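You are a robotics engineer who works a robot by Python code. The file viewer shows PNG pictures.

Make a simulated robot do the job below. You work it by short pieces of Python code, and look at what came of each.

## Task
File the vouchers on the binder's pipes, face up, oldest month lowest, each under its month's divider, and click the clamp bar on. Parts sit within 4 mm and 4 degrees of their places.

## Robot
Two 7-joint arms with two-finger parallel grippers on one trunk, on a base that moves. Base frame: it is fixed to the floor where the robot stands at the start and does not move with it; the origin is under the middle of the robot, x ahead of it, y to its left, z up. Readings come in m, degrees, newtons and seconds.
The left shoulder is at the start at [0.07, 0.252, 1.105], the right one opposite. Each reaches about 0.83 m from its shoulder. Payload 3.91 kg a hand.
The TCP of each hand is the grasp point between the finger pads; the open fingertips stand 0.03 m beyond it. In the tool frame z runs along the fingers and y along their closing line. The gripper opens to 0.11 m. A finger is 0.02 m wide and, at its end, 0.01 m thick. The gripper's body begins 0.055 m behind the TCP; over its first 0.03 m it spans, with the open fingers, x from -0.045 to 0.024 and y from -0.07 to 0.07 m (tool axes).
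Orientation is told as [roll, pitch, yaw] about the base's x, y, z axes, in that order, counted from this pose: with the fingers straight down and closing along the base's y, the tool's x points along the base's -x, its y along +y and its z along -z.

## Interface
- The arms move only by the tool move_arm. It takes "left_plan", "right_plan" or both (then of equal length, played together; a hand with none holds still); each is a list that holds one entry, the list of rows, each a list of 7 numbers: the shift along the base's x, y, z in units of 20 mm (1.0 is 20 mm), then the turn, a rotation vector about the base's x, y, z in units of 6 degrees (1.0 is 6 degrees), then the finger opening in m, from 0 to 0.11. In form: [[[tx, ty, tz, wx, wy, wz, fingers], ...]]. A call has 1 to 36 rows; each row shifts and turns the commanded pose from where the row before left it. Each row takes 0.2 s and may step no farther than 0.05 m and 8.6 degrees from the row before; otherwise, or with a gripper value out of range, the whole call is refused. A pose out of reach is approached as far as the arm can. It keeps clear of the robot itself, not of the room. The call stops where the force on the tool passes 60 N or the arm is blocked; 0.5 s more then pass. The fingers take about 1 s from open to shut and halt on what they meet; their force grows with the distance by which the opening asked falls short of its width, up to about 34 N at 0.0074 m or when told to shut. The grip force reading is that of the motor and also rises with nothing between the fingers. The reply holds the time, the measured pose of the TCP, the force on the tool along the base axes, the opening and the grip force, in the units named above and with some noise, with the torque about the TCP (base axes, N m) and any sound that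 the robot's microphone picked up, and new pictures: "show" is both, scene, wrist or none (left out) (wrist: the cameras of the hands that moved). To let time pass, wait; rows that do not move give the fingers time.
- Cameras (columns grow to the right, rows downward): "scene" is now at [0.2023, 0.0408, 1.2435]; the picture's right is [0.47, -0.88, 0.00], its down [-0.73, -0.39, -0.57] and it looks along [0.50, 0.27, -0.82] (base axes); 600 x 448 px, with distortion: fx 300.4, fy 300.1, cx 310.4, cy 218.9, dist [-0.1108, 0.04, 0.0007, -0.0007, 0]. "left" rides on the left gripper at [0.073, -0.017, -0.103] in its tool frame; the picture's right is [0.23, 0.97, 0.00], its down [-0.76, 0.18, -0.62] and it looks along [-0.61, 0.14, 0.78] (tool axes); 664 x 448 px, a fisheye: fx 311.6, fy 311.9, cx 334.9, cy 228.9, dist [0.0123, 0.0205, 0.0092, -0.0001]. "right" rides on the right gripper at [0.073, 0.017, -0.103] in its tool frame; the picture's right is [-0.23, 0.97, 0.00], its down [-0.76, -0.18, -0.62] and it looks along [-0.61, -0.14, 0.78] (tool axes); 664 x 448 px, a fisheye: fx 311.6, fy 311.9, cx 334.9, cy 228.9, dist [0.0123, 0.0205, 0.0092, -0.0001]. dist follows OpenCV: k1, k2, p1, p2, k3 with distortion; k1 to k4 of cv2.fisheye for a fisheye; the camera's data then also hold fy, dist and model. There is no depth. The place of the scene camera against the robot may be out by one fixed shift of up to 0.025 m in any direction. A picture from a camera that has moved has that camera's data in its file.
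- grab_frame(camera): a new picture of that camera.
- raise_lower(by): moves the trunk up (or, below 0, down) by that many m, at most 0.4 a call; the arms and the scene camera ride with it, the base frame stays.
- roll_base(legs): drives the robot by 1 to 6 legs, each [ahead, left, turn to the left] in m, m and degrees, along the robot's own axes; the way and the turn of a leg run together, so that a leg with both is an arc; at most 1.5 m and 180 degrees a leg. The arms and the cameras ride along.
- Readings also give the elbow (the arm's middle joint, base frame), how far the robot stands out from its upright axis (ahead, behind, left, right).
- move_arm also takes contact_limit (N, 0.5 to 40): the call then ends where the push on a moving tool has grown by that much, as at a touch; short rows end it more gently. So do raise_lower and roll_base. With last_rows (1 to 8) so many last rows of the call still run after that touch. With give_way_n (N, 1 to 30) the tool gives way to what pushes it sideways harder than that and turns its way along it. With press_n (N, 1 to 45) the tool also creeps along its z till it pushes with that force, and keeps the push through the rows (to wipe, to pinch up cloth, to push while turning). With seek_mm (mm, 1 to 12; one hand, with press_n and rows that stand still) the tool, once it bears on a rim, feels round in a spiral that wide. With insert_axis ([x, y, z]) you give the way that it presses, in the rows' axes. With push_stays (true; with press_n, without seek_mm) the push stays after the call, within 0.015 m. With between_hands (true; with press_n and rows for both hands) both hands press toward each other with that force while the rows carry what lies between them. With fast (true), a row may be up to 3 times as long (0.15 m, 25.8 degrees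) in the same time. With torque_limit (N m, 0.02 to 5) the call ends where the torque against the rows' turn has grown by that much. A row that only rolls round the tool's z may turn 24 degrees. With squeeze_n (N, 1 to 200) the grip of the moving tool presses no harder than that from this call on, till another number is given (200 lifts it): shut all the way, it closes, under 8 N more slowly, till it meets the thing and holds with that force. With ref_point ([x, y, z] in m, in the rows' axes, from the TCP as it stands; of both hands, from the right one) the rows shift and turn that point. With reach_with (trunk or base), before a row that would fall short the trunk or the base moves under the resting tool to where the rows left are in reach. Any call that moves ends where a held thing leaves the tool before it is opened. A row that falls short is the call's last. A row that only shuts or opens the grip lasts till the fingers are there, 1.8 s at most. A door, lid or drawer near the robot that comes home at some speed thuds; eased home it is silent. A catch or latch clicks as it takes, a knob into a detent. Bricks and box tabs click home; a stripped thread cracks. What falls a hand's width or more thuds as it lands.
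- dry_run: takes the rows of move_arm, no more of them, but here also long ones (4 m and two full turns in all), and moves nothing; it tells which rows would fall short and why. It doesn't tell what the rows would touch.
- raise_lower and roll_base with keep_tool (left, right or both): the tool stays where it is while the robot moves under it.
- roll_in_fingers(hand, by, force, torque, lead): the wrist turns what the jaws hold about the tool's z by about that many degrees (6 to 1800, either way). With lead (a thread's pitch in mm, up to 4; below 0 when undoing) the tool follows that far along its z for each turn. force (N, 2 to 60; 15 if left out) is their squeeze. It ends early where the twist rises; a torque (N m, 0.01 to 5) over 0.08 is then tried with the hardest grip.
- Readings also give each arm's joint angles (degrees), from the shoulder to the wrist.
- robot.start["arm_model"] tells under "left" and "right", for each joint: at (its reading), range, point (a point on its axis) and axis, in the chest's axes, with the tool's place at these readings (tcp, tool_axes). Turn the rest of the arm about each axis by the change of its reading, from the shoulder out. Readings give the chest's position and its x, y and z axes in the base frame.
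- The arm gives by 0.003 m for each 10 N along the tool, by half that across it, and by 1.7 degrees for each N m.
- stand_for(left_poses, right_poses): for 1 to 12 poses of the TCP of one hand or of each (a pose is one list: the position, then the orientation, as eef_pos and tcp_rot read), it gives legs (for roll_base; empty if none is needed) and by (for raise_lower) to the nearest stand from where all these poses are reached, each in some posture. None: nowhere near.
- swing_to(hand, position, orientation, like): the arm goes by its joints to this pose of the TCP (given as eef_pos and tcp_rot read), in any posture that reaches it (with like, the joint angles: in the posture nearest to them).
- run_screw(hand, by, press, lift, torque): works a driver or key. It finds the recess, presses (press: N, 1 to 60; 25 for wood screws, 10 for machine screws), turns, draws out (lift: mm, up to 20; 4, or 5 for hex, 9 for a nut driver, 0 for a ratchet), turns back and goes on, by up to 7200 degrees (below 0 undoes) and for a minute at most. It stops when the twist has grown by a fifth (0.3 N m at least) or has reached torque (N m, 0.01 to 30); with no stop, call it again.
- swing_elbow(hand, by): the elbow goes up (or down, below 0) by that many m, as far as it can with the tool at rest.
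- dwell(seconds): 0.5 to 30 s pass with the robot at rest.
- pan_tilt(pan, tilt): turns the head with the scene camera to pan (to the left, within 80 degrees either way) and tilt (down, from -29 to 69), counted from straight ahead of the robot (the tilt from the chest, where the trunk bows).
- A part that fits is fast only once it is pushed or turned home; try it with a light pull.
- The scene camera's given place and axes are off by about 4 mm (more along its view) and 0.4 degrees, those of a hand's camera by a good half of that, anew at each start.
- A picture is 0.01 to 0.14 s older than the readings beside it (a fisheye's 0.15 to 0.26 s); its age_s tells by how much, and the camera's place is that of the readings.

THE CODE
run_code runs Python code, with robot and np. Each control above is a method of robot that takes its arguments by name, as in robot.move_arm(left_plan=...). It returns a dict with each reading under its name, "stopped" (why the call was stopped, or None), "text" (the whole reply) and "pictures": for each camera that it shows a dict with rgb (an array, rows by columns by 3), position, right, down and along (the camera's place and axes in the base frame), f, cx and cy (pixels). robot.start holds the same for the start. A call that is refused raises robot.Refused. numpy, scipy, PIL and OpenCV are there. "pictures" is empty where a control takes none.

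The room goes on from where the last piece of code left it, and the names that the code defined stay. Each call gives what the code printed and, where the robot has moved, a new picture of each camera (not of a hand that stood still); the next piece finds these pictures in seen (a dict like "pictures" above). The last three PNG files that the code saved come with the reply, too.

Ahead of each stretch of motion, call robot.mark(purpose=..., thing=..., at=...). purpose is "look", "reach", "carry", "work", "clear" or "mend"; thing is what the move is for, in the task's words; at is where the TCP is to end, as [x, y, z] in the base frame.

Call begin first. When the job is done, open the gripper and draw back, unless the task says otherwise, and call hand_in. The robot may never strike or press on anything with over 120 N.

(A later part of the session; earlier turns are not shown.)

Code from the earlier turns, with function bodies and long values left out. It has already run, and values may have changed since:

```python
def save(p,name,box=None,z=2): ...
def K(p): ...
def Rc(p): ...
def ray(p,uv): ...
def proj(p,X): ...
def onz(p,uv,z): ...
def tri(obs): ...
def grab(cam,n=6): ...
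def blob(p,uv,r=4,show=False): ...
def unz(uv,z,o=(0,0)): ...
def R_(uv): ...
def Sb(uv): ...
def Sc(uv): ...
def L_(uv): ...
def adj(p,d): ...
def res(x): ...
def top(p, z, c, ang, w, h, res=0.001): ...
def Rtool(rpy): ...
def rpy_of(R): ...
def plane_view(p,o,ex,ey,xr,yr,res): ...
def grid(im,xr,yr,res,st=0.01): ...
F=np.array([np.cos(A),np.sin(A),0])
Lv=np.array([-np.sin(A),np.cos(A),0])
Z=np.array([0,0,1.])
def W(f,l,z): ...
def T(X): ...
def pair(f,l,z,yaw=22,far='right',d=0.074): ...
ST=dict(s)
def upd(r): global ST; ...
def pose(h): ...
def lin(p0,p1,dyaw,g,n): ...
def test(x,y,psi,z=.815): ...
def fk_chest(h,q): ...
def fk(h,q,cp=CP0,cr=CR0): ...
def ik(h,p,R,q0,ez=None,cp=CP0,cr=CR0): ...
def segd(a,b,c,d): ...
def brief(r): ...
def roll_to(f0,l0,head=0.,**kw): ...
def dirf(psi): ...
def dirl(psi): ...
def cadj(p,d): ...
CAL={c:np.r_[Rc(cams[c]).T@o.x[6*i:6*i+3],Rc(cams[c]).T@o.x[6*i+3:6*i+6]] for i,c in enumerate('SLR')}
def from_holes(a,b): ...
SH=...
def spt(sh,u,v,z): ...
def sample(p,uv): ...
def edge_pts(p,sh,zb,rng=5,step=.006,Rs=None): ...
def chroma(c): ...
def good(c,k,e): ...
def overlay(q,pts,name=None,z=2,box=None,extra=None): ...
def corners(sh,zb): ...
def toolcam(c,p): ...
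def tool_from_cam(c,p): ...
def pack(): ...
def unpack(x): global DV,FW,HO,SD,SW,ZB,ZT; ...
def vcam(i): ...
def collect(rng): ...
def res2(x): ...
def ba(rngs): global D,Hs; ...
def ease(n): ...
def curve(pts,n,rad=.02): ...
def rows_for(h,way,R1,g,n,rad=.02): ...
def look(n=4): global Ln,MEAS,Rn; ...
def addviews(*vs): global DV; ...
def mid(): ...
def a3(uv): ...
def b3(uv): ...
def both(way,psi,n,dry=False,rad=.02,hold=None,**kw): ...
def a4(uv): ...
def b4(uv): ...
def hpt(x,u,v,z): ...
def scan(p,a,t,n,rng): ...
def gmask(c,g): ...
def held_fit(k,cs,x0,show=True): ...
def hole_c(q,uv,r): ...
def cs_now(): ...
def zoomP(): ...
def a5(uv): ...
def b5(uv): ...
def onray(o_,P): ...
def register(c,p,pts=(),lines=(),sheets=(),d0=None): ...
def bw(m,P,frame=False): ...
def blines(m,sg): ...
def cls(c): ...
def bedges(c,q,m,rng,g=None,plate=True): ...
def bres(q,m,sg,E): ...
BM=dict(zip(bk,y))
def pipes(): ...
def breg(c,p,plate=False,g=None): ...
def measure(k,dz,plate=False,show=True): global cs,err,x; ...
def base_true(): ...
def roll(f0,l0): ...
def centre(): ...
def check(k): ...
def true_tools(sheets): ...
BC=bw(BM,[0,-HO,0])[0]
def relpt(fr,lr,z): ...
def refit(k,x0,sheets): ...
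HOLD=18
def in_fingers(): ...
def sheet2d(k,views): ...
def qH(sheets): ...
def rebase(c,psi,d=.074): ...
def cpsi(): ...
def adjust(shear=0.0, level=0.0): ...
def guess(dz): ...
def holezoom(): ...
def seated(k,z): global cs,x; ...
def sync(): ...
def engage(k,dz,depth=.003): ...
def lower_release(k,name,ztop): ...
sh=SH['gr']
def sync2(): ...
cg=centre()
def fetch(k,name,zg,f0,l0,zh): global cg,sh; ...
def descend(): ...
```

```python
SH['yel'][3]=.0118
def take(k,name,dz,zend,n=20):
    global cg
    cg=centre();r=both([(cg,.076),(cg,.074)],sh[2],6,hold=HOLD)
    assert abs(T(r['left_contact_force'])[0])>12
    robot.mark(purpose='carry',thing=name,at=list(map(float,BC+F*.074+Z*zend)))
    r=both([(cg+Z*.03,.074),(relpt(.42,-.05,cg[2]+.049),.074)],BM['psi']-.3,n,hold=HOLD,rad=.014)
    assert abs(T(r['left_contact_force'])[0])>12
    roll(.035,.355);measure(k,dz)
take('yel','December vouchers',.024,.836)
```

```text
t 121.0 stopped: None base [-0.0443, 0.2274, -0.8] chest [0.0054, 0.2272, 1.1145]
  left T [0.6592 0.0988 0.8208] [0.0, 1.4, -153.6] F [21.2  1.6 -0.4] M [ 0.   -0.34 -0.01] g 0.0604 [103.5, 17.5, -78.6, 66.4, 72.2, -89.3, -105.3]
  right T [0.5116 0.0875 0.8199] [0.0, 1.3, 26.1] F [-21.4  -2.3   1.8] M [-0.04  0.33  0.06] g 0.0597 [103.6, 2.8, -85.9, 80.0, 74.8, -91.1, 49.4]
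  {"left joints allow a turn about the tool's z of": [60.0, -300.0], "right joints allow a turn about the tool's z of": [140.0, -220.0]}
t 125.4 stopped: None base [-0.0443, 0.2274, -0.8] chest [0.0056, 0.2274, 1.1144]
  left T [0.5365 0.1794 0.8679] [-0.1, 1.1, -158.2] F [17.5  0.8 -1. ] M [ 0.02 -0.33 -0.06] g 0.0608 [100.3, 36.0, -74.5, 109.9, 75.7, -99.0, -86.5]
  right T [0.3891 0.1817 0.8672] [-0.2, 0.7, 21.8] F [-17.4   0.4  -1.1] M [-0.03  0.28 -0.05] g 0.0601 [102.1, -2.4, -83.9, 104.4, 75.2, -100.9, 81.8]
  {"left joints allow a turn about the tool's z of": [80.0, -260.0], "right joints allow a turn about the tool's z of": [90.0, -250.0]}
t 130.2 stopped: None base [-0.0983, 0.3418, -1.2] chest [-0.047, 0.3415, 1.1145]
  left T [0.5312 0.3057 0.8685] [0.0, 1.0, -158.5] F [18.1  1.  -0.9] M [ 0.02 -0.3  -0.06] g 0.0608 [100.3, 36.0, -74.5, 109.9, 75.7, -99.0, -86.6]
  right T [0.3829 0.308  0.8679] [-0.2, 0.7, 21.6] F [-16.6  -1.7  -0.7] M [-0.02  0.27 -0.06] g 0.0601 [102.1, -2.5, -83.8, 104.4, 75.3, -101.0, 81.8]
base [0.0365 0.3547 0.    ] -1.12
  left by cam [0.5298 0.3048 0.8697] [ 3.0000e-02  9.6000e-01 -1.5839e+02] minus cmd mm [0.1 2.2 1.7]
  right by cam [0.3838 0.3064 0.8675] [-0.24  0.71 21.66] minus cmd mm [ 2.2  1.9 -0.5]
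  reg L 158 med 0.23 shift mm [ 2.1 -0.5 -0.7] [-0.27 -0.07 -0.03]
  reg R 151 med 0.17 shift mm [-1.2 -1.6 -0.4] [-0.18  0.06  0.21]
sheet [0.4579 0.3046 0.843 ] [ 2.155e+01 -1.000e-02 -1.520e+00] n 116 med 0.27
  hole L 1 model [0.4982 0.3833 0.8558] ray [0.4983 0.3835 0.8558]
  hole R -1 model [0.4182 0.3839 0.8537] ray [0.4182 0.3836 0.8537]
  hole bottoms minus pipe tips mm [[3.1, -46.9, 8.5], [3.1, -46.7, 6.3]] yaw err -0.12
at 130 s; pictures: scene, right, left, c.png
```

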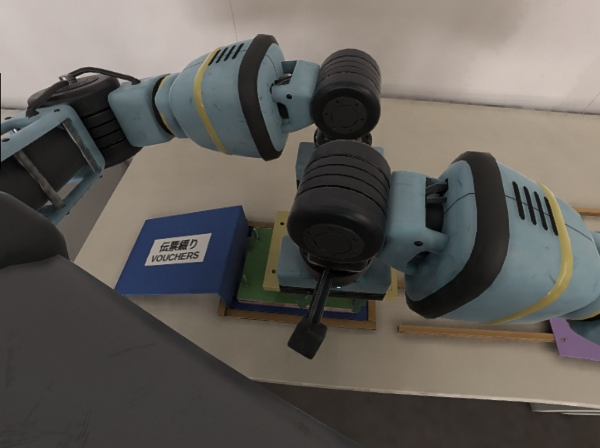

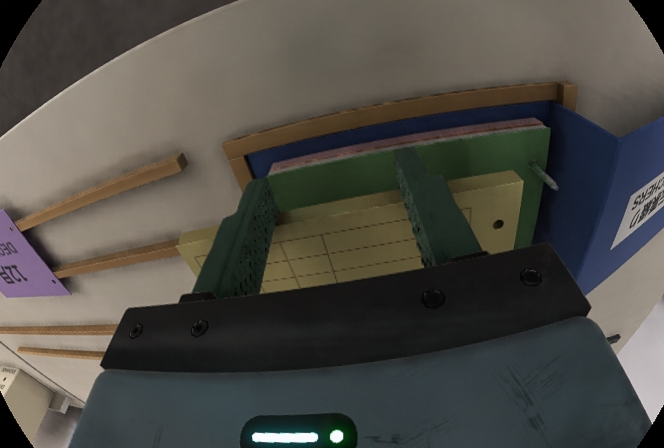

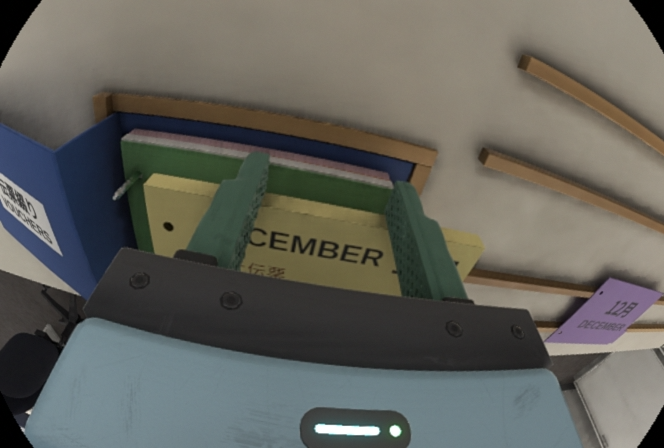

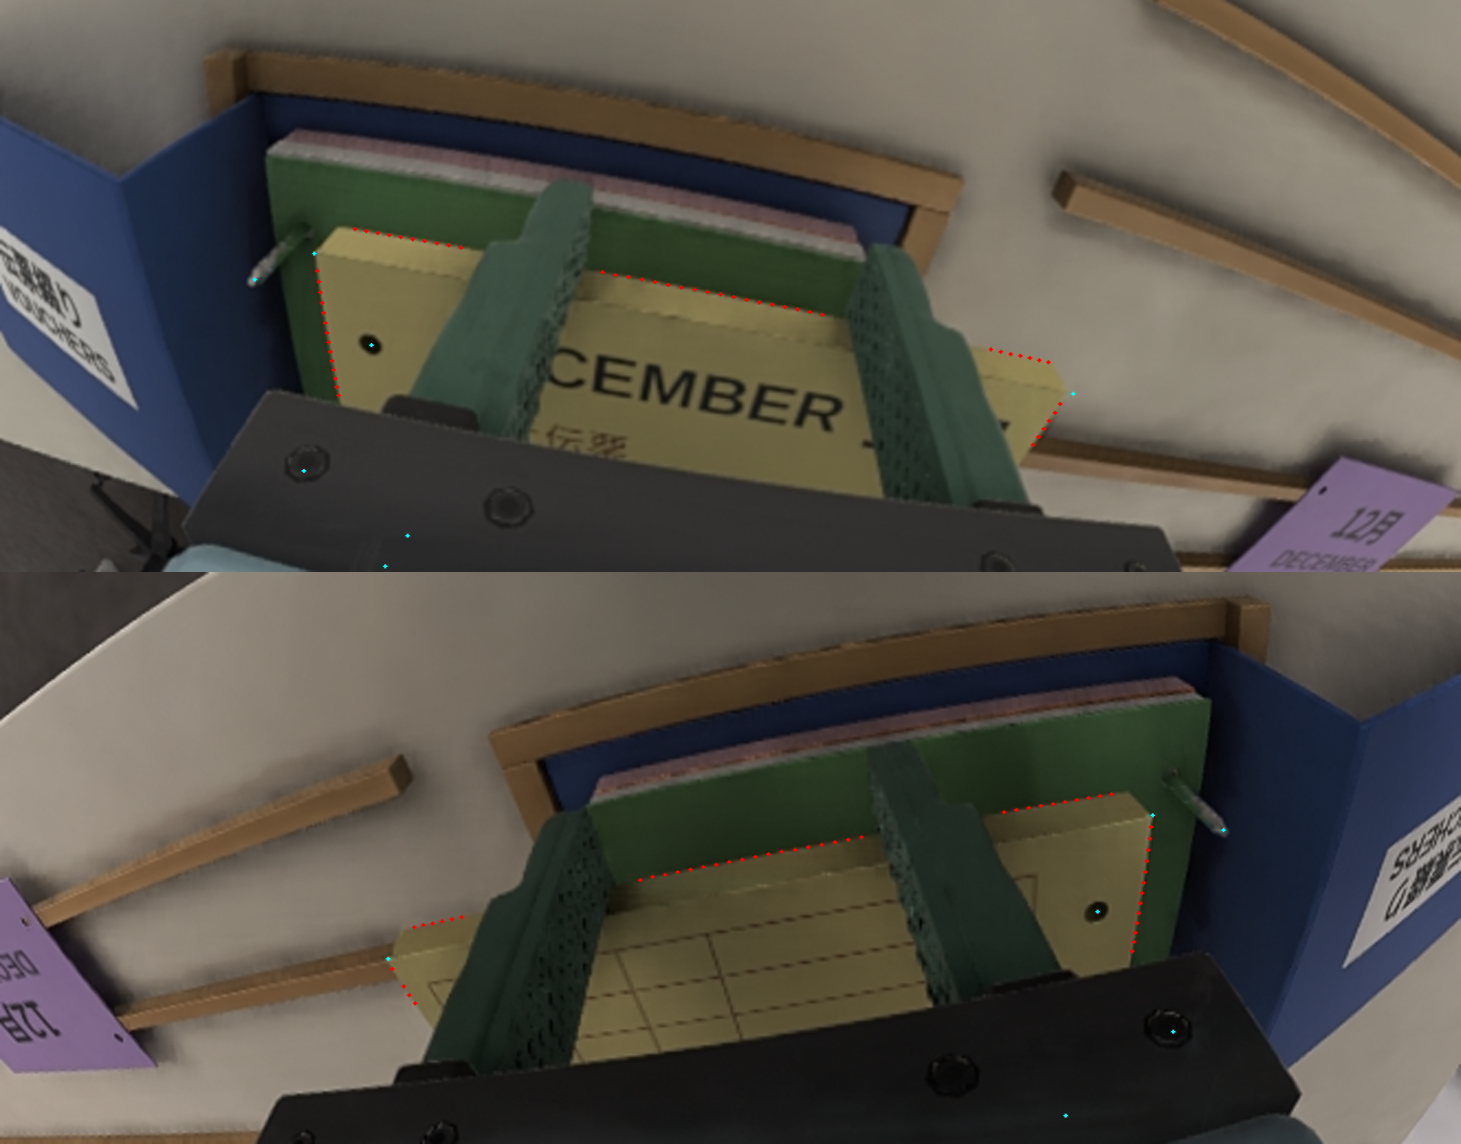

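```python
adjust(0,-.0008)
r=both([(centre()-err-Lv*.001-Z*.0005,.074)],cpsi(),7,hold=HOLD);measure('yel',.0245)
assert np.linalg.norm(err)<.003
err=err+Lv*.0005
engage('yel',.0245)
```

```text
t 132.0 stopped: None base [-0.0983, 0.3419, -1.2] chest [-0.0469, 0.3412, 1.1145]
  left T [0.5278 0.3502 0.8665] [-0.1, 1.1, -158.4] F [18.6  0.8 -1. ] M [ 0.06 -0.31 -0.07] g 0.0608 [98.6, 43.9, -73.3, 116.5, 76.3, -98.3, -88.0]
  right T [0.3807 0.3535 0.8681] [-0.3, 1.0, 21.6] F [-17.9  -0.4  -1.4] M [-0.09  0.34 -0.1 ] g 0.0601 [101.6, -10.0, -84.5, 98.9, 74.6, -101.2, 84.0]
  {"left joints allow a turn about the tool's z of": [80.0, -260.0], "right joints allow a turn about the tool's z of": [90.0, -250.0]}
  left by cam [0.5281 0.3507 0.8685] [ 1.0000e-02  1.0100e+00 -1.5844e+02] minus cmd mm [1.6 2.3 1. ]
  right by cam [0.3814 0.3526 0.8684] [-0.2   0.91 21.56] minus cmd mm [2.8 2.2 0.9]
  reg L 223 med 0.17 shift mm [ 0.9 -1.1 -1.2] [-0.3  -0.06 -0.1 ]
  reg R 221 med 0.12 shift mm [-1.8 -2.9 -1.3] [-0.29  0.07 -0.02]
sheet [0.4553 0.3496 0.8425] [21.58 -0.2  -1.34] n 108 med 0.18
  hole L 1 model [0.4956 0.4283 0.8549] ray [0.4957 0.4284 0.8549]
  hole R -1 model [0.4156 0.4289 0.8531] ray [0.4156 0.4286 0.8531]
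  hole bottoms minus pipe tips mm [[0.5, -1.9, 7.5], [0.5, -1.8, 5.7]] yaw err -0.09
t 133.6 stopped: None base [-0.0983, 0.3418, -1.2] chest [-0.0467, 0.3412, 1.1144]
  left T [0.5273 0.352  0.8581] [-0.2, 1.1, -158.4] F [18.1 -0.4 -0.6] M [ 0.13 -0.27 -0.05] g 0.0608 [97.7, 44.1, -73.8, 116.5, 75.3, -97.6, -88.1]
  right T [0.3796 0.3531 0.8603] [-0.2, 0.7, 21.7] F [-17.9   0.5  -0.4] M [-0.05  0.3  -0.08] g 0.0601 [100.8, -10.0, -85.5, 98.7, 73.5, -100.3, 83.8]
  {"left joints allow a turn about the tool's z of": [80.0, -260.0], "right joints allow a turn about the tool's z of": [90.0, -250.0]}
net [ 0.2  0.1 -1. ]
  left by cam [0.5273 0.3527 0.8594] [  -0.23    0.95 -158.38] minus cmd mm [1.1 2.9 1.5]
  right by cam [0.3805 0.3532 0.8581] [-0.12  0.82 21.7 ] minus cmd mm [2.2 1.8 0.2]
  reg L 214 med 0.17 shift mm [ 1.3 -1.  -0.4] [-0.26  0.03  0.03]
  reg R 217 med 0.15 shift mm [-1.2 -0.1  0.9] [-0.33 -0.02  0.14]
sheet [0.4541 0.3522 0.8341] [21.6   0.11  0.2 ] n 110 med 0.19
  hole L 1 model [0.4947 0.4309 0.8459] ray [0.4947 0.4307 0.8459]
  hole R -1 model [0.4147 0.4314 0.8461] ray [0.4146 0.4313 0.8461]
  hole bottoms minus pipe tips mm [[-0.8, 0.7, -1.5], [-0.8, 0.8, -1.2]] yaw err -0.07
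at 134 s; pictures: scene, right, left, c.png, b.png
```

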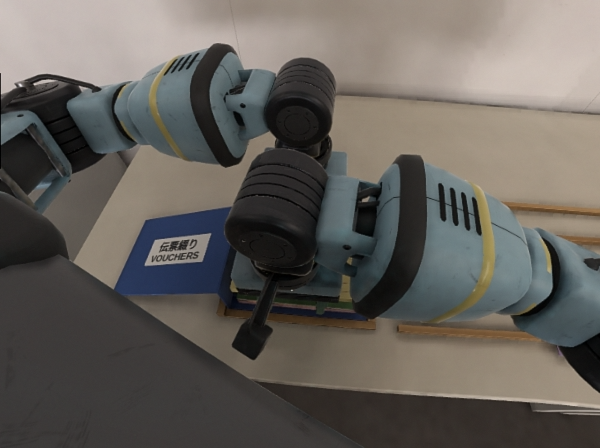

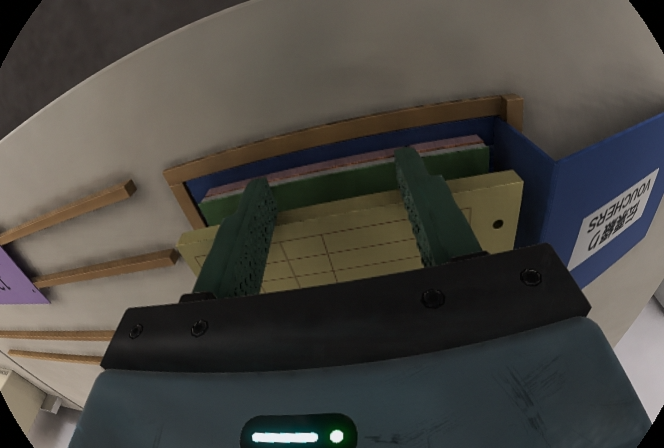

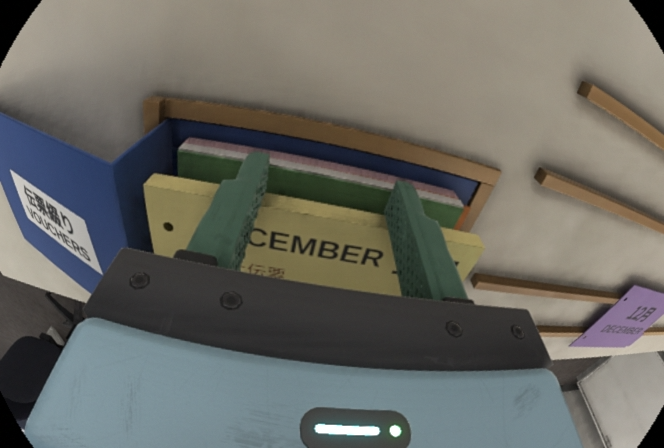

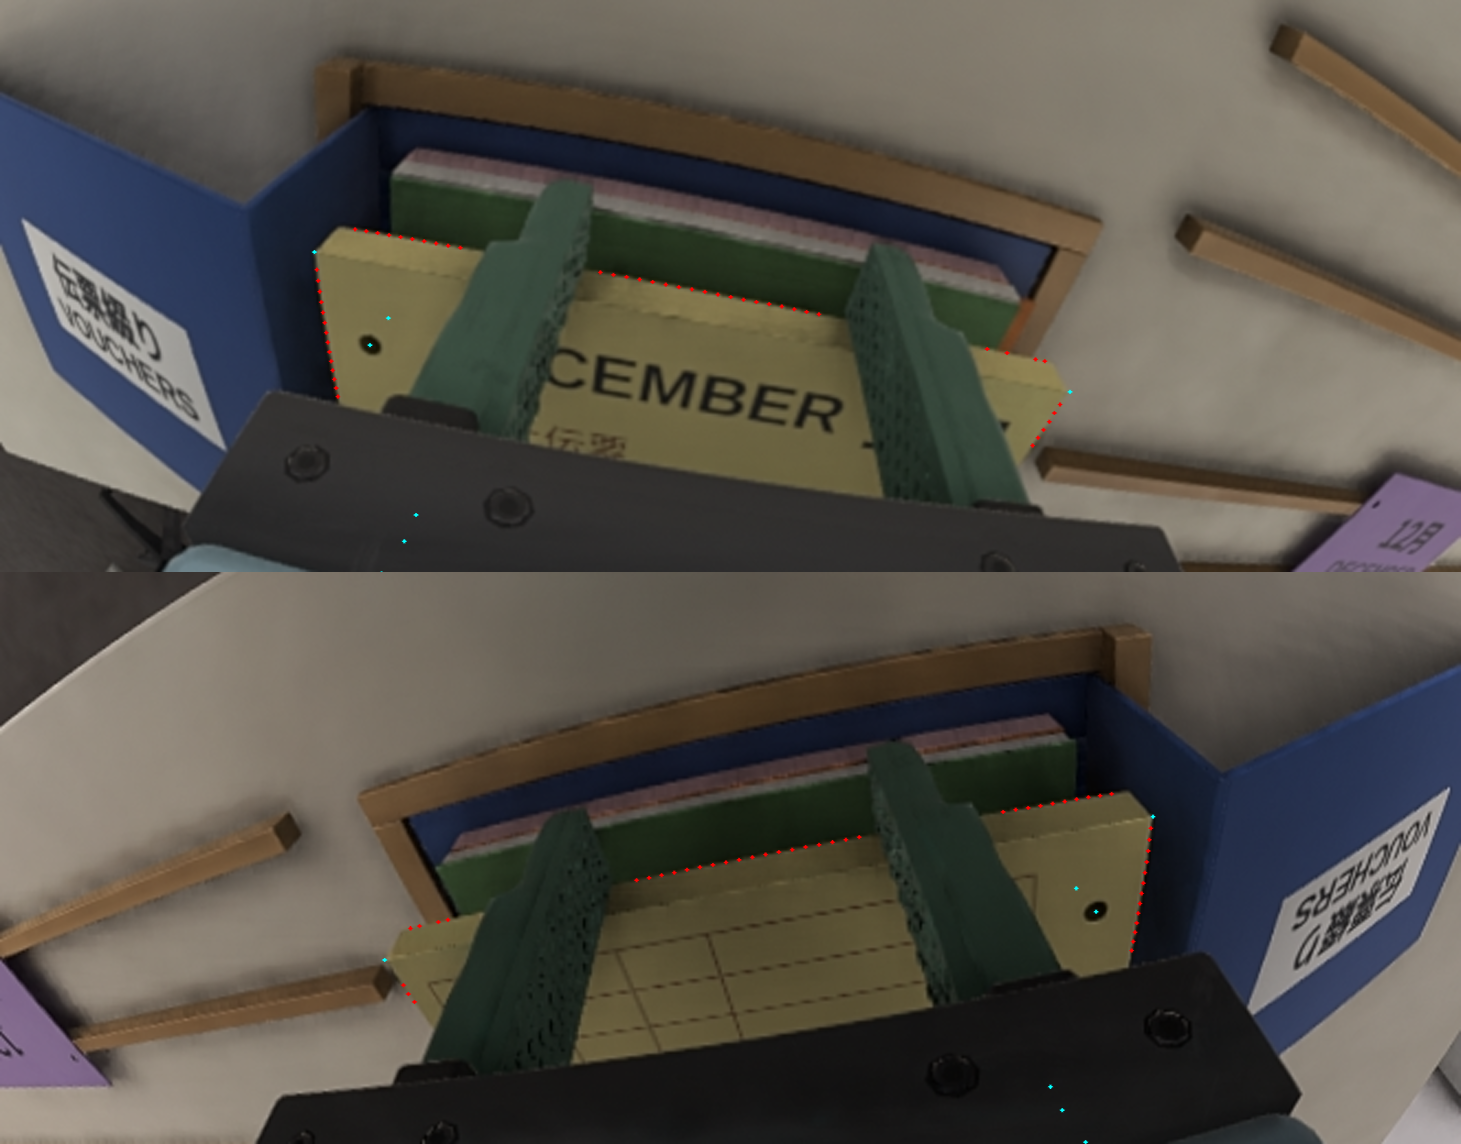

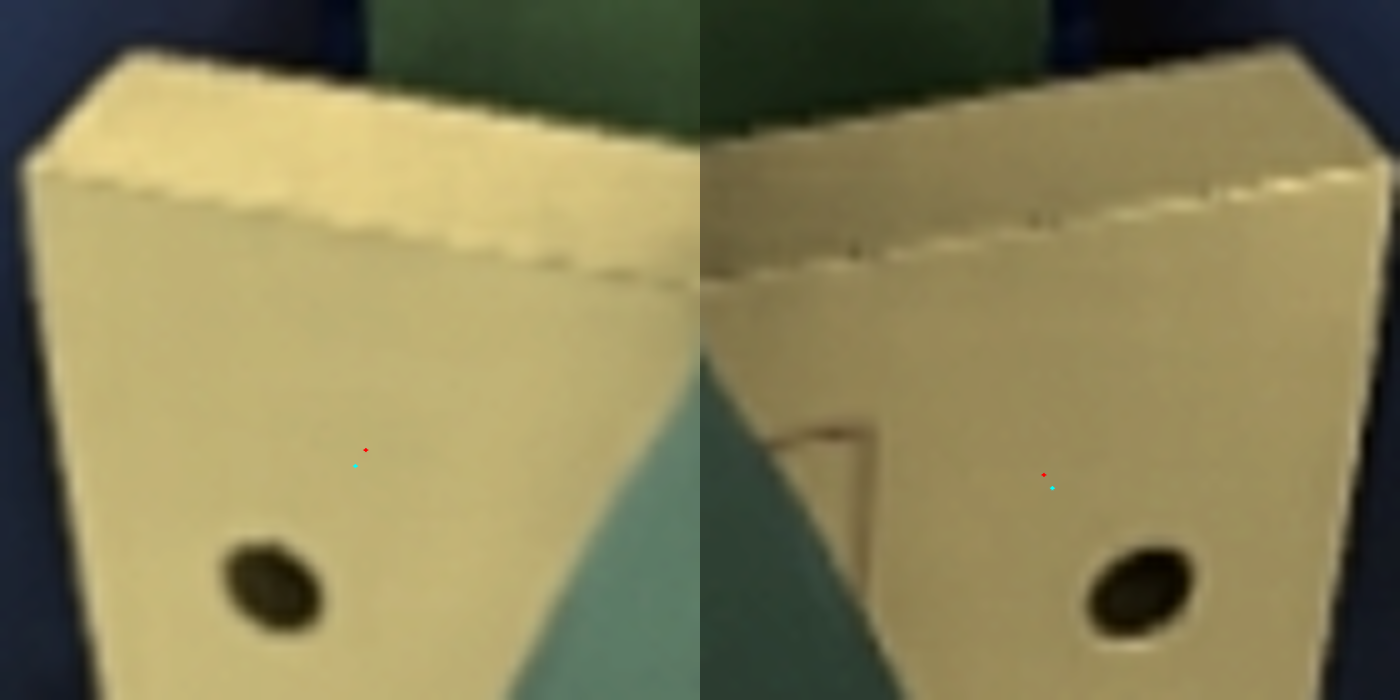

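```python
def lower_release(k,name,ztop):
    zt=min(MEAS[h][0][2] for h in MEAS);dz=zt-(ztop+.0305);c1=centre()-err*.8
    r=both([(c1-Z*.001,.074),(c1-Z*dz,.074)],cpsi(),max(3,int(dz/.004)),hold=HOLD,rad=.001)
    net=np.array(r['left_contact_force'])+r['right_contact_force'];print('net',T(net));assert np.linalg.norm(net)<7
    robot.mark(purpose='clear',thing=name,at=list(map(float,centre()+F*.08)))
    r=both([(centre(),.086)],cpsi(),4);seated(k,ztop)
lower_release('yel','December vouchers',.806)
```

```text
t 135.1 stopped: None base [-0.0983, 0.3419, -1.2] chest [-0.0469, 0.3412, 1.1145]
  left T [0.5285 0.3519 0.837 ] [-0.1, 1.0, -158.4] F [16.6  1.3 -0.4] M [ 0.06 -0.28 -0.07] g 0.0608 [95.5, 43.9, -75.0, 115.4, 72.7, -95.5, -88.8]
  right T [0.381  0.3518 0.8382] [-0.2, 0.7, 21.7] F [-17.7   0.2  -1.5] M [-0.06  0.35 -0.04] g 0.0601 [99.1, -9.5, -87.6, 97.9, 71.4, -98.5, 82.8]
  {"left joints allow a turn about the tool's z of": [80.0, -270.0], "right joints allow a turn about the tool's z of": [100.0, -250.0]}
net [-1.14634823  1.43383602 -1.9       ]
t 136.3 stopped: None base [-0.0983, 0.3419, -1.2] chest [-0.047, 0.3411, 1.1145]
  left T [0.5329 0.3513 0.8353] [0.0, 0.0, -158.8] F [0.2 0.8 0.7] M [ 0.01 -0.    0.02] g 0.0605 [95.5, 43.8, -74.8, 113.7, 73.7, -95.2, -90.6]
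  right T [0.3751 0.3532 0.8375] [-0.1, -0.1, 21.4] F [ 0.2 -0.7  0.3] M [0.01 0.03 0.  ] g 0.0593 [98.8, -9.1, -87.7, 99.7, 70.6, -98.8, 84.4]
  {"left joints allow a turn about the tool's z of": [80.0, -270.0], "right joints allow a turn about the tool's z of": [90.0, -260.0]}
  left by cam [0.5341 0.3508 0.836 ] [   0.     -0.16 -158.77] minus cmd mm [-4.7  1.7 -0.3]
  right by cam [0.375  0.3519 0.8378] [-0.13  0.04 21.47] minus cmd mm [8.2 0.9 1.5]
  reg L 175 med 0.22 shift mm [-1.  -0.5 -0.7] [-0.2  -0.03 -0.08]
  reg R 147 med 0.16 shift mm [ 1.1 -0.3 -0.4] [-0.16  0.08  0.18]
sheet [0.4549 0.3524 0.8038] [21.19  0.11 -0.87] n 104 med 0.19
at 136 s; pictures: scene, right, left, c.png
```

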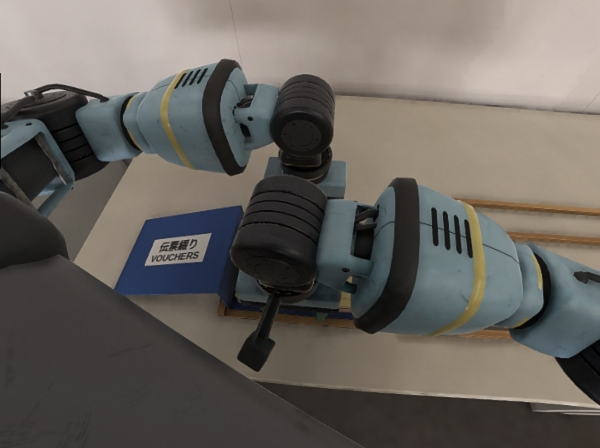

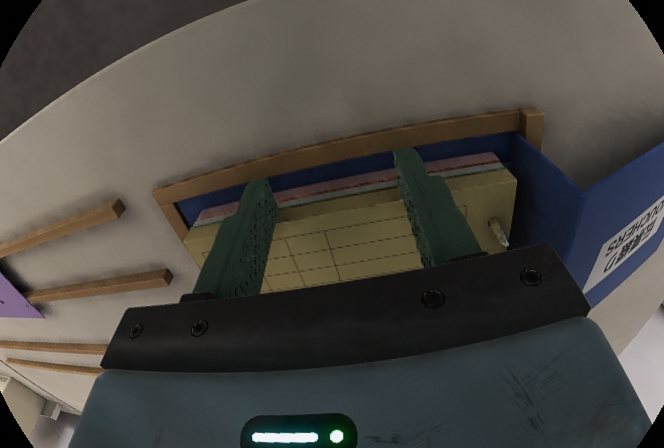

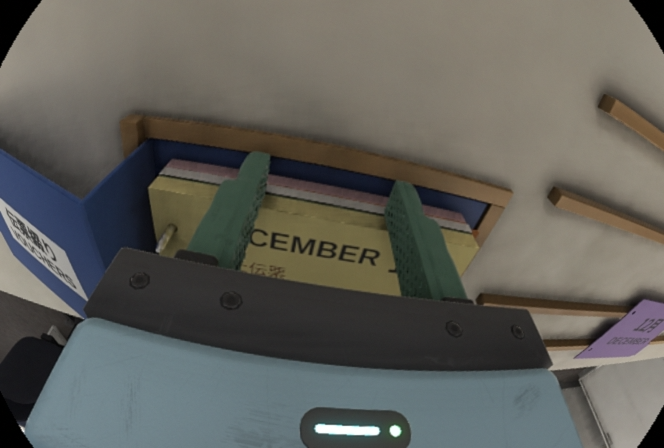

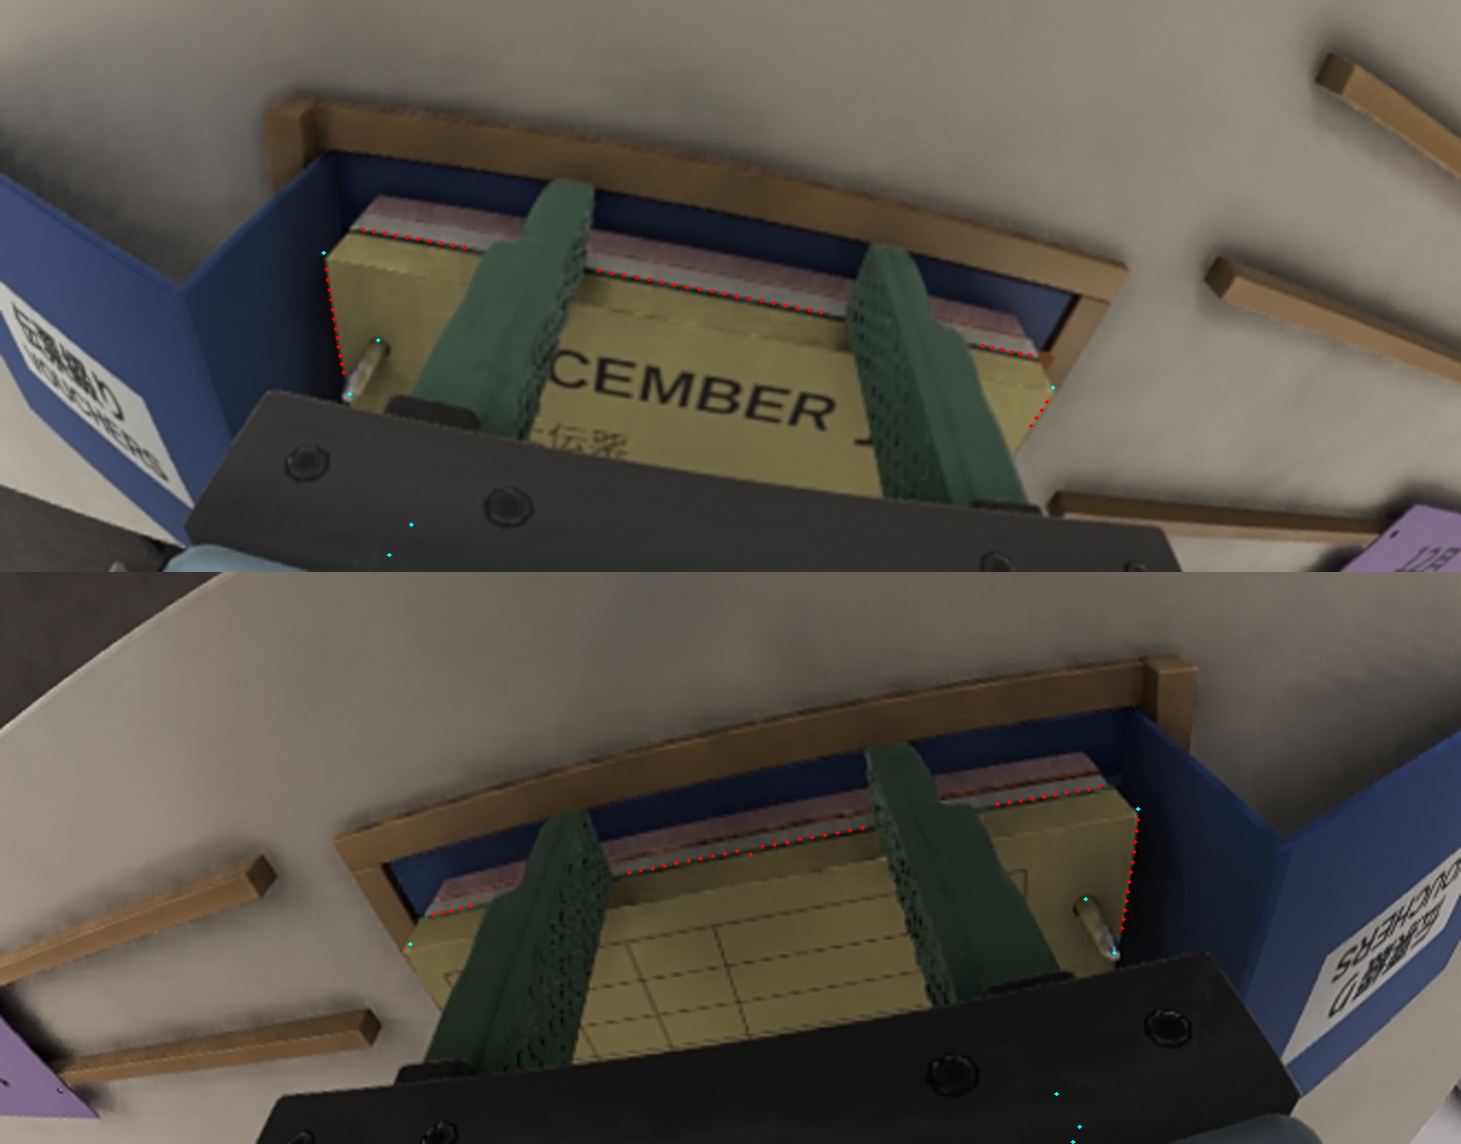

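```python
fetch('pu','December divider',.8165,0.,-.07,.86)
Sn=grab('scene',3)
sheet2d('pu',[('S',cadj(Sn,CAL['S'])),('L',cadj(Ln,CAL['L']+[0,0,0,-.003,0,0])),('R',cadj(Rn,CAL['R']+[0,0,0,-.003,0,0]))])
sh=SH['pu'];assert np.linalg.norm(sh[:2]-cg[:2])<.004;cg=np.r_[sh[:2],.8165]
descend()
```

```text
every row is in reach
t 138.3 stopped: None base [-0.0983, 0.3418, -1.2] chest [-0.0465, 0.3431, 1.1131]
  left T [0.5175 0.294  0.8599] [-0.1, 0.1, -161.4] F [0.1 0.6 0.1] M [-0.03 -0.01 -0.01] g 0.0605 [99.1, 33.9, -74.5, 109.6, 75.3, -99.0, -88.1]
  right T [0.3544 0.303  0.8615] [0.2, -0.3, 18.4] F [-0.5  0.  -0.6] M [ 0.02  0.02 -0.03] g 0.0593 [103.3, -0.3, -87.0, 111.5, 75.6, -98.6, 90.7]
  {"left joints allow a turn about the tool's z of": [80.0, -260.0], "right joints allow a turn about the tool's z of": [80.0, -260.0]}
t 142.3 stopped: None base [0.0252, -0.0489, -1.0] chest [0.0785, -0.0512, 1.1138]
  left T [ 0.4865 -0.1176  0.8611] [-0.1, 0.1, -161.3] F [-0.5 -0.4 -0.6] M [-0.01  0.01  0.01] g 0.0605 [99.1, 33.9, -74.5, 109.6, 75.3, -99.0, -88.1]
  right T [ 0.3217 -0.1081  0.8614] [0.0, -0.3, 18.5] F [-0.7 -0.2 -0.3] M [0.01 0.02 0.01] g 0.0593 [103.3, -0.3, -87.0, 111.5, 75.6, -98.6, 90.7]
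base [ 0.0057 -0.0566  0.    ] -0.95
  left by cam [ 0.4859 -0.1153  0.8598] [-4.0000e-02 -3.0000e-02 -1.6132e+02] minus cmd mm [ 0.6  1.2 -0.2]
  right by cam [ 0.321  -0.1086  0.862 ] [ 0.02 -0.28 18.64] minus cmd mm [-0.6 -2.2  2. ]
pu [ 0.4019 -0.124   0.    ] 18.58 58 0.46
every row is in reach
t 143.7 stopped: None base [0.0253, -0.0492, -1.0] chest [0.0774, -0.053, 1.1142]
  left T [ 0.4811 -0.1311  0.8181] [-0.1, 0.1, -161.3] F [ 0.9  0.5 -0.7] M [0. 0. 0.] g 0.0605 [95.6, 31.5, -77.1, 106.6, 70.5, -95.5, -88.5]
  right T [ 0.3231 -0.1184  0.8165] [0.0, -0.3, 18.5] F [-0.8 -0.6 -0.7] M [0.   0.01 0.01] g 0.0593 [99.6, 2.0, -91.3, 110.5, 70.4, -95.0, 88.2]
  {"left joints allow a turn about the tool's z of": [80.0, -270.0], "right joints allow a turn about the tool's z of": [90.0, -260.0]}
  left by cam [ 0.4807 -0.1306  0.8187] [-6.000e-02 -1.800e-01 -1.613e+02] minus cmd mm [-1.1 -1.8  2.2]
  right by cam [ 0.3223 -0.1201  0.8166] [ 0.   -0.35 18.62] minus cmd mm [ 0.2 -0.8  0.1]
at 144 s; pictures: scene, right, left, a.png
```

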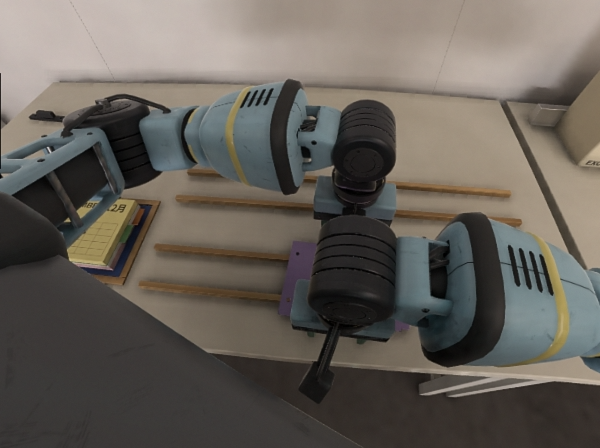

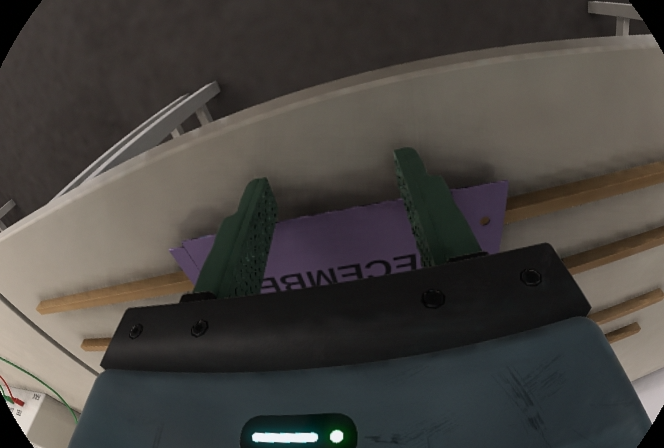

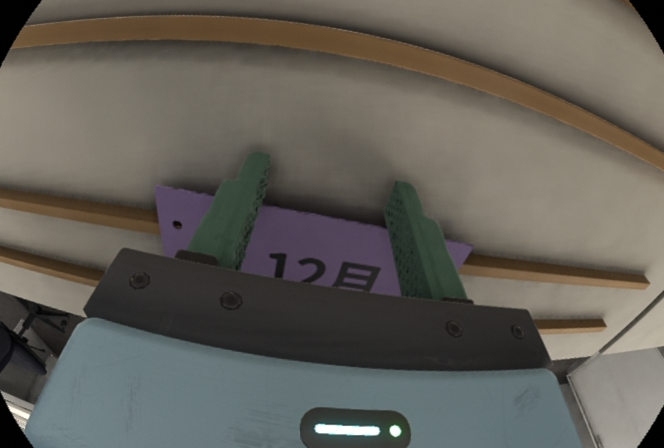

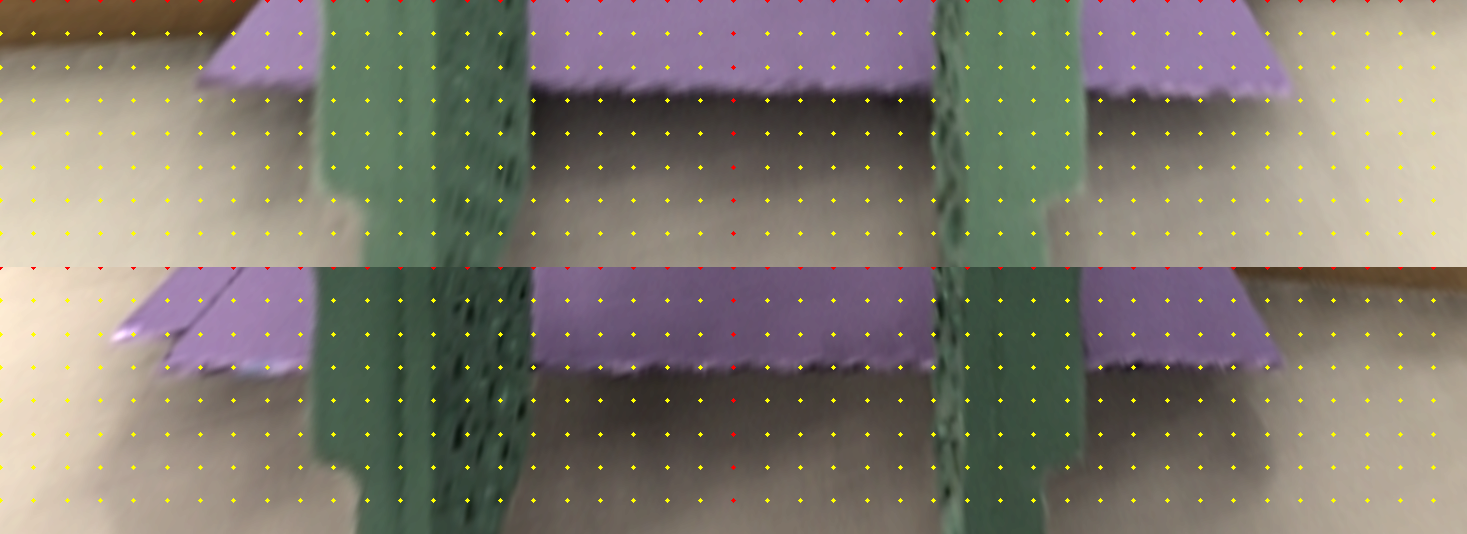

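```python
adjust(.001,-.0005)
take('pu','December divider',.021,.848,n=8)
```

```text
t 145.1 stopped: None base [0.0253, -0.0492, -1.0] chest [0.0774, -0.0529, 1.1142]
  left T [ 0.4761 -0.1287  0.8185] [0.1, 1.6, -160.9] F [20.6 -0.6  0.3] M [ 0.02 -0.53 -0.06] g 0.0605 [95.3, 31.9, -77.4, 109.0, 68.9, -95.9, -86.2]
  right T [ 0.3304 -0.1189  0.817 ] [0.0, 1.2, 19.0] F [-20.6   1.1   0.6] M [0.01 0.5  0.02] g 0.0593 [99.7, 1.7, -90.6, 108.1, 72.0, -95.0, 85.8]
  {"left joints allow a turn about the tool's z of": [90.0, -260.0], "right joints allow a turn about the tool's z of": [90.0, -260.0]}
t 147.2 stopped: None base [0.0253, -0.0492, -1.0] chest [0.0774, -0.053, 1.1142]
  left T [ 0.497  -0.1088  0.8671] [0.2, 1.4, -158.3] F [18.6  0.4 -0.1] M [-0.23 -0.48 -0.22] g 0.0606 [99.1, 35.3, -73.1, 110.0, 74.4, -99.8, -86.6]
  right T [ 0.3505 -0.1063  0.8654] [0.2, 1.1, 21.6] F [-18.8  -1.1  -0.7] M [0.19 0.49 0.15] g 0.0596 [103.9, -1.9, -85.5, 104.3, 77.1, -98.6, 82.1]
  {"left joints allow a turn about the tool's z of": [80.0, -260.0], "right joints allow a turn about the tool's z of": [90.0, -250.0]}
t 151.3 stopped: None base [-0.1056, 0.3465, -0.4] chest [-0.0505, 0.344, 1.1129]
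  left T [0.5272 0.3123 0.867 ] [0.1, 1.4, -157.5] F [18.9  0.   0.3] M [-0.11 -0.44 -0.11] g 0.0606 [99.1, 35.3, -73.1, 109.9, 74.4, -99.9, -86.5]
  right T [0.3804 0.3122 0.8648] [0.1, 1.0, 22.4] F [-19.1  -0.1  -0.2] M [0.11 0.45 0.07] g 0.0596 [103.9, -1.8, -85.4, 104.4, 77.1, -98.6, 82.0]
base [0.0339 0.3576 0.    ] -0.29
  left by cam [0.5268 0.3132 0.8684] [ 1.0000e-01  1.4600e+00 -1.5753e+02] minus cmd mm [-0.5 -0.3  2.9]
  right by cam [0.3802 0.3124 0.8659] [ 0.05  1.11 22.3 ] minus cmd mm [ 0.9 -0.9  0.4]
  reg L 168 med 0.24 shift mm [ 2.6  0.2 -1.3] [-0.39  0.07  0.07]
  reg R 162 med 0.15 shift mm [ 0.8  0.9 -1.2] [-0.19  0.13  0.08]
sheet [0.4555 0.312  0.8435] [22.23  0.1  -1.08] n 118 med 0.39
  hole L 1 model [0.4951 0.3911 0.8451] ray [0.4945 0.3912 0.8451]
  hole R -1 model [0.4151 0.3908 0.8436] ray [0.4151 0.3906 0.8436]
  hole bottoms minus pipe tips mm [[-0.2, -39.1, 8.8], [-0.2, -39.8, 7.3]] yaw err 0.56
at 151 s; pictures: scene, right, left, c.png
```

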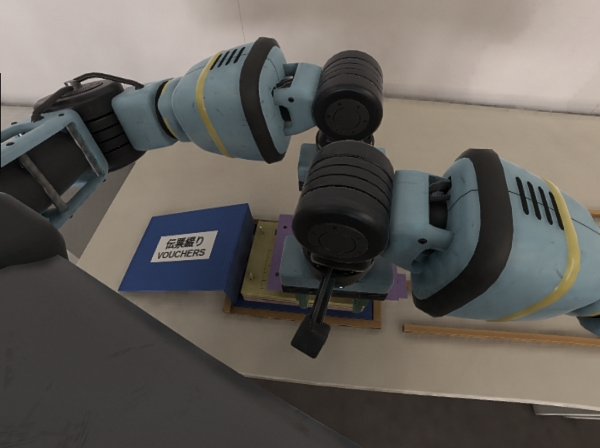

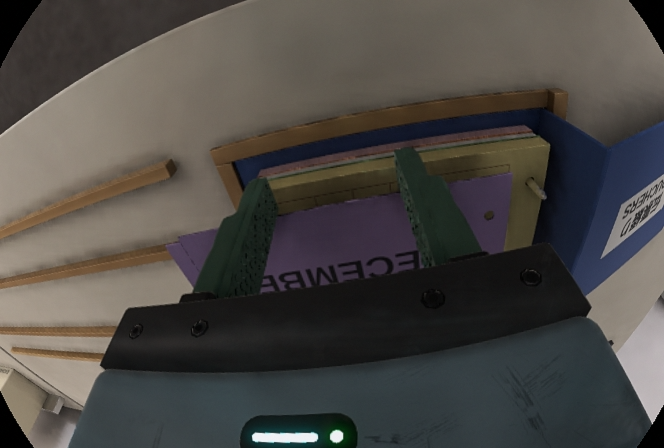

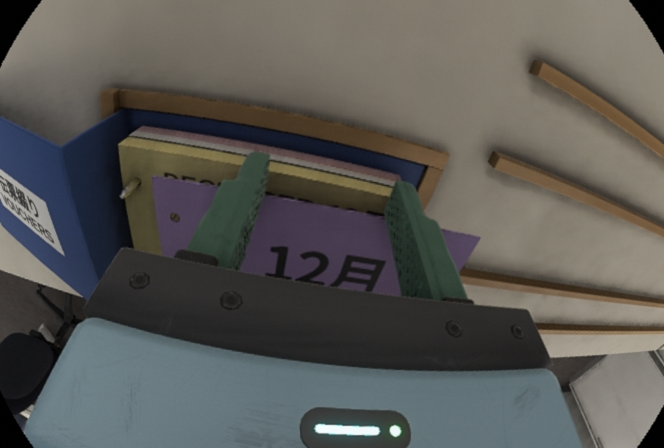

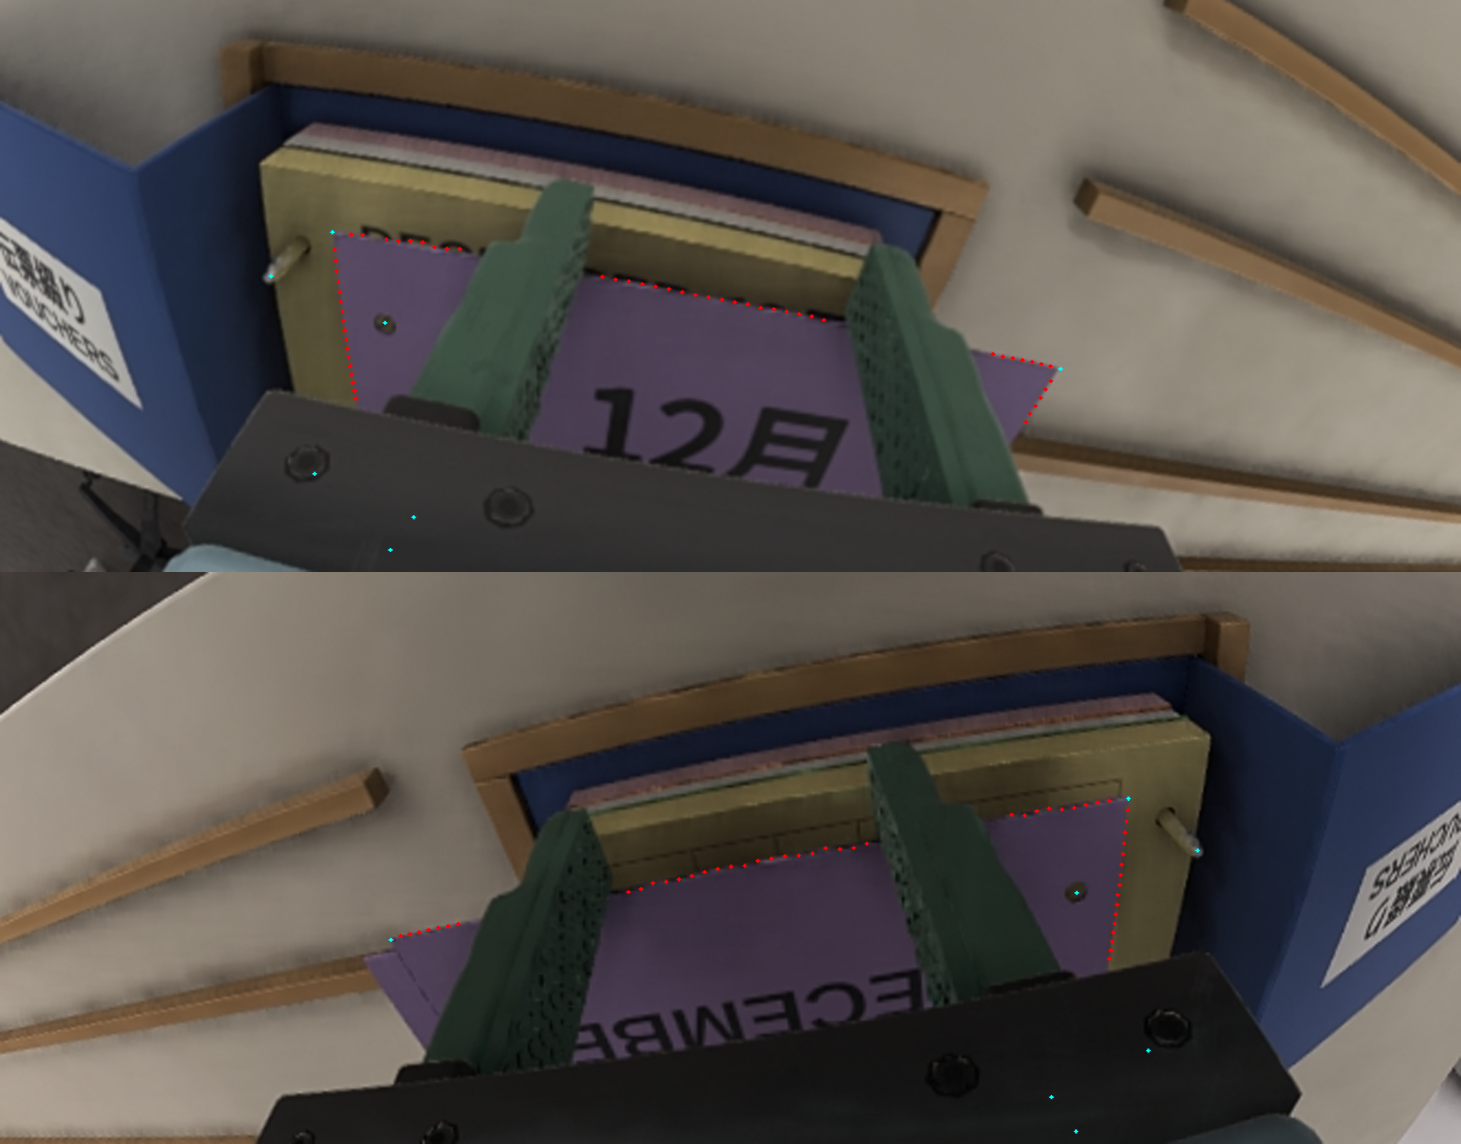

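```python
adjust(0,-.0005)
r=both([(centre()-err-Lv*.001-F*.0007-Z*.001,.074)],cpsi()-.5,6,hold=HOLD);measure('pu',.022)
assert np.linalg.norm(err)<.003
err=err+Lv*.0007
engage('pu',.022)
```

```text
t 152.9 stopped: None base [-0.1057, 0.3467, -0.4] chest [-0.0498, 0.3455, 1.1136]
  left T [0.5261 0.3509 0.8657] [0.1, 1.2, -157.8] F [18.   0.9 -0.7] M [-0.15 -0.43 -0.1 ] g 0.0606 [97.6, 41.8, -72.0, 114.9, 75.2, -99.3, -88.3]
  right T [0.3805 0.3525 0.8644] [0.3, 0.9, 22.2] F [-18.2  -0.7   0.3] M [ 0.11  0.47 -0.02] g 0.0596 [103.5, -8.2, -85.9, 99.5, 76.3, -98.7, 83.7]
  {"left joints allow a turn about the tool's z of": [80.0, -260.0], "right joints allow a turn about the tool's z of": [90.0, -250.0]}
  left by cam [0.5269 0.3508 0.8662] [ 1.4000e-01  1.2100e+00 -1.5773e+02] minus cmd mm [ 0.  -0.5  1.7]
  right by cam [0.3803 0.3521 0.8642] [ 0.1   1.08 22.27] minus cmd mm [ 1.5 -0.3 -0.3]
  reg L 222 med 0.18 shift mm [ 1.3 -0.6 -0.7] [-0.35 -0.07  0.  ]
  reg R 219 med 0.15 shift mm [-0.5 -1.9  0.2] [-0.2   0.05  0.21]
sheet [0.4547 0.3491 0.8426] [22.18  0.21 -1.14] n 118 med 0.51
  hole L 1 model [0.4944 0.4282 0.8444] ray [0.4941 0.4282 0.8444]
  hole R -1 model [0.4145 0.4279 0.8428] ray [0.4144 0.4276 0.8428]
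  hole bottoms minus pipe tips mm [[-0.9, -2.0, 8.1], [-0.9, -2.7, 6.5]] yaw err 0.51
t 154.5 stopped: None base [-0.1057, 0.3467, -0.4] chest [-0.0497, 0.3455, 1.1136]
  left T [0.5284 0.3516 0.8554] [0.2, 1.5, -158.7] F [18.1  0.   0.5] M [ 0.01 -0.4  -0.06] g 0.0606 [96.6, 42.1, -72.6, 114.7, 73.9, -98.2, -89.5]
  right T [0.38   0.3556 0.8561] [0.1, 1.1, 21.4] F [-17.7   0.   -0.1] M [ 0.05  0.41 -0.05] g 0.0596 [102.6, -8.6, -86.8, 98.6, 75.2, -98.1, 84.1]
  {"left joints allow a turn about the tool's z of": [80.0, -260.0], "right joints allow a turn about the tool's z of": [90.0, -250.0]}
net [0.4 0.  0.4]
  left by cam [0.5274 0.3522 0.8578] [   0.29    1.24 -158.54] minus cmd mm [0.3 0.1 3.6]
  right by cam [0.3815 0.3541 0.8554] [-0.03  1.08 21.43] minus cmd mm [ 2.4 -0.5  1.2]
  reg L 208 med 0.18 shift mm [ 1.1 -1.1 -2.1] [-0.28 -0.11  0.01]
  reg R 214 med 0.12 shift mm [-1.4  0.1  0.5] [-0.2   0.07  0.2 ]
sheet [0.4544 0.3515 0.8334] [21.35  0.08  0.29] n 114 med 0.33
  hole L 1 model [0.4953 0.43   0.834 ] ray [0.4948 0.4301 0.834 ]
  hole R -1 model [0.4153 0.4309 0.8344] ray [0.4155 0.4307 0.8344]
  hole bottoms minus pipe tips mm [[-0.1, -0.2, -2.3], [-0.1, 0.3, -1.9]] yaw err -0.32
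at 155 s; pictures: scene, right, left, c.png, b.png
```

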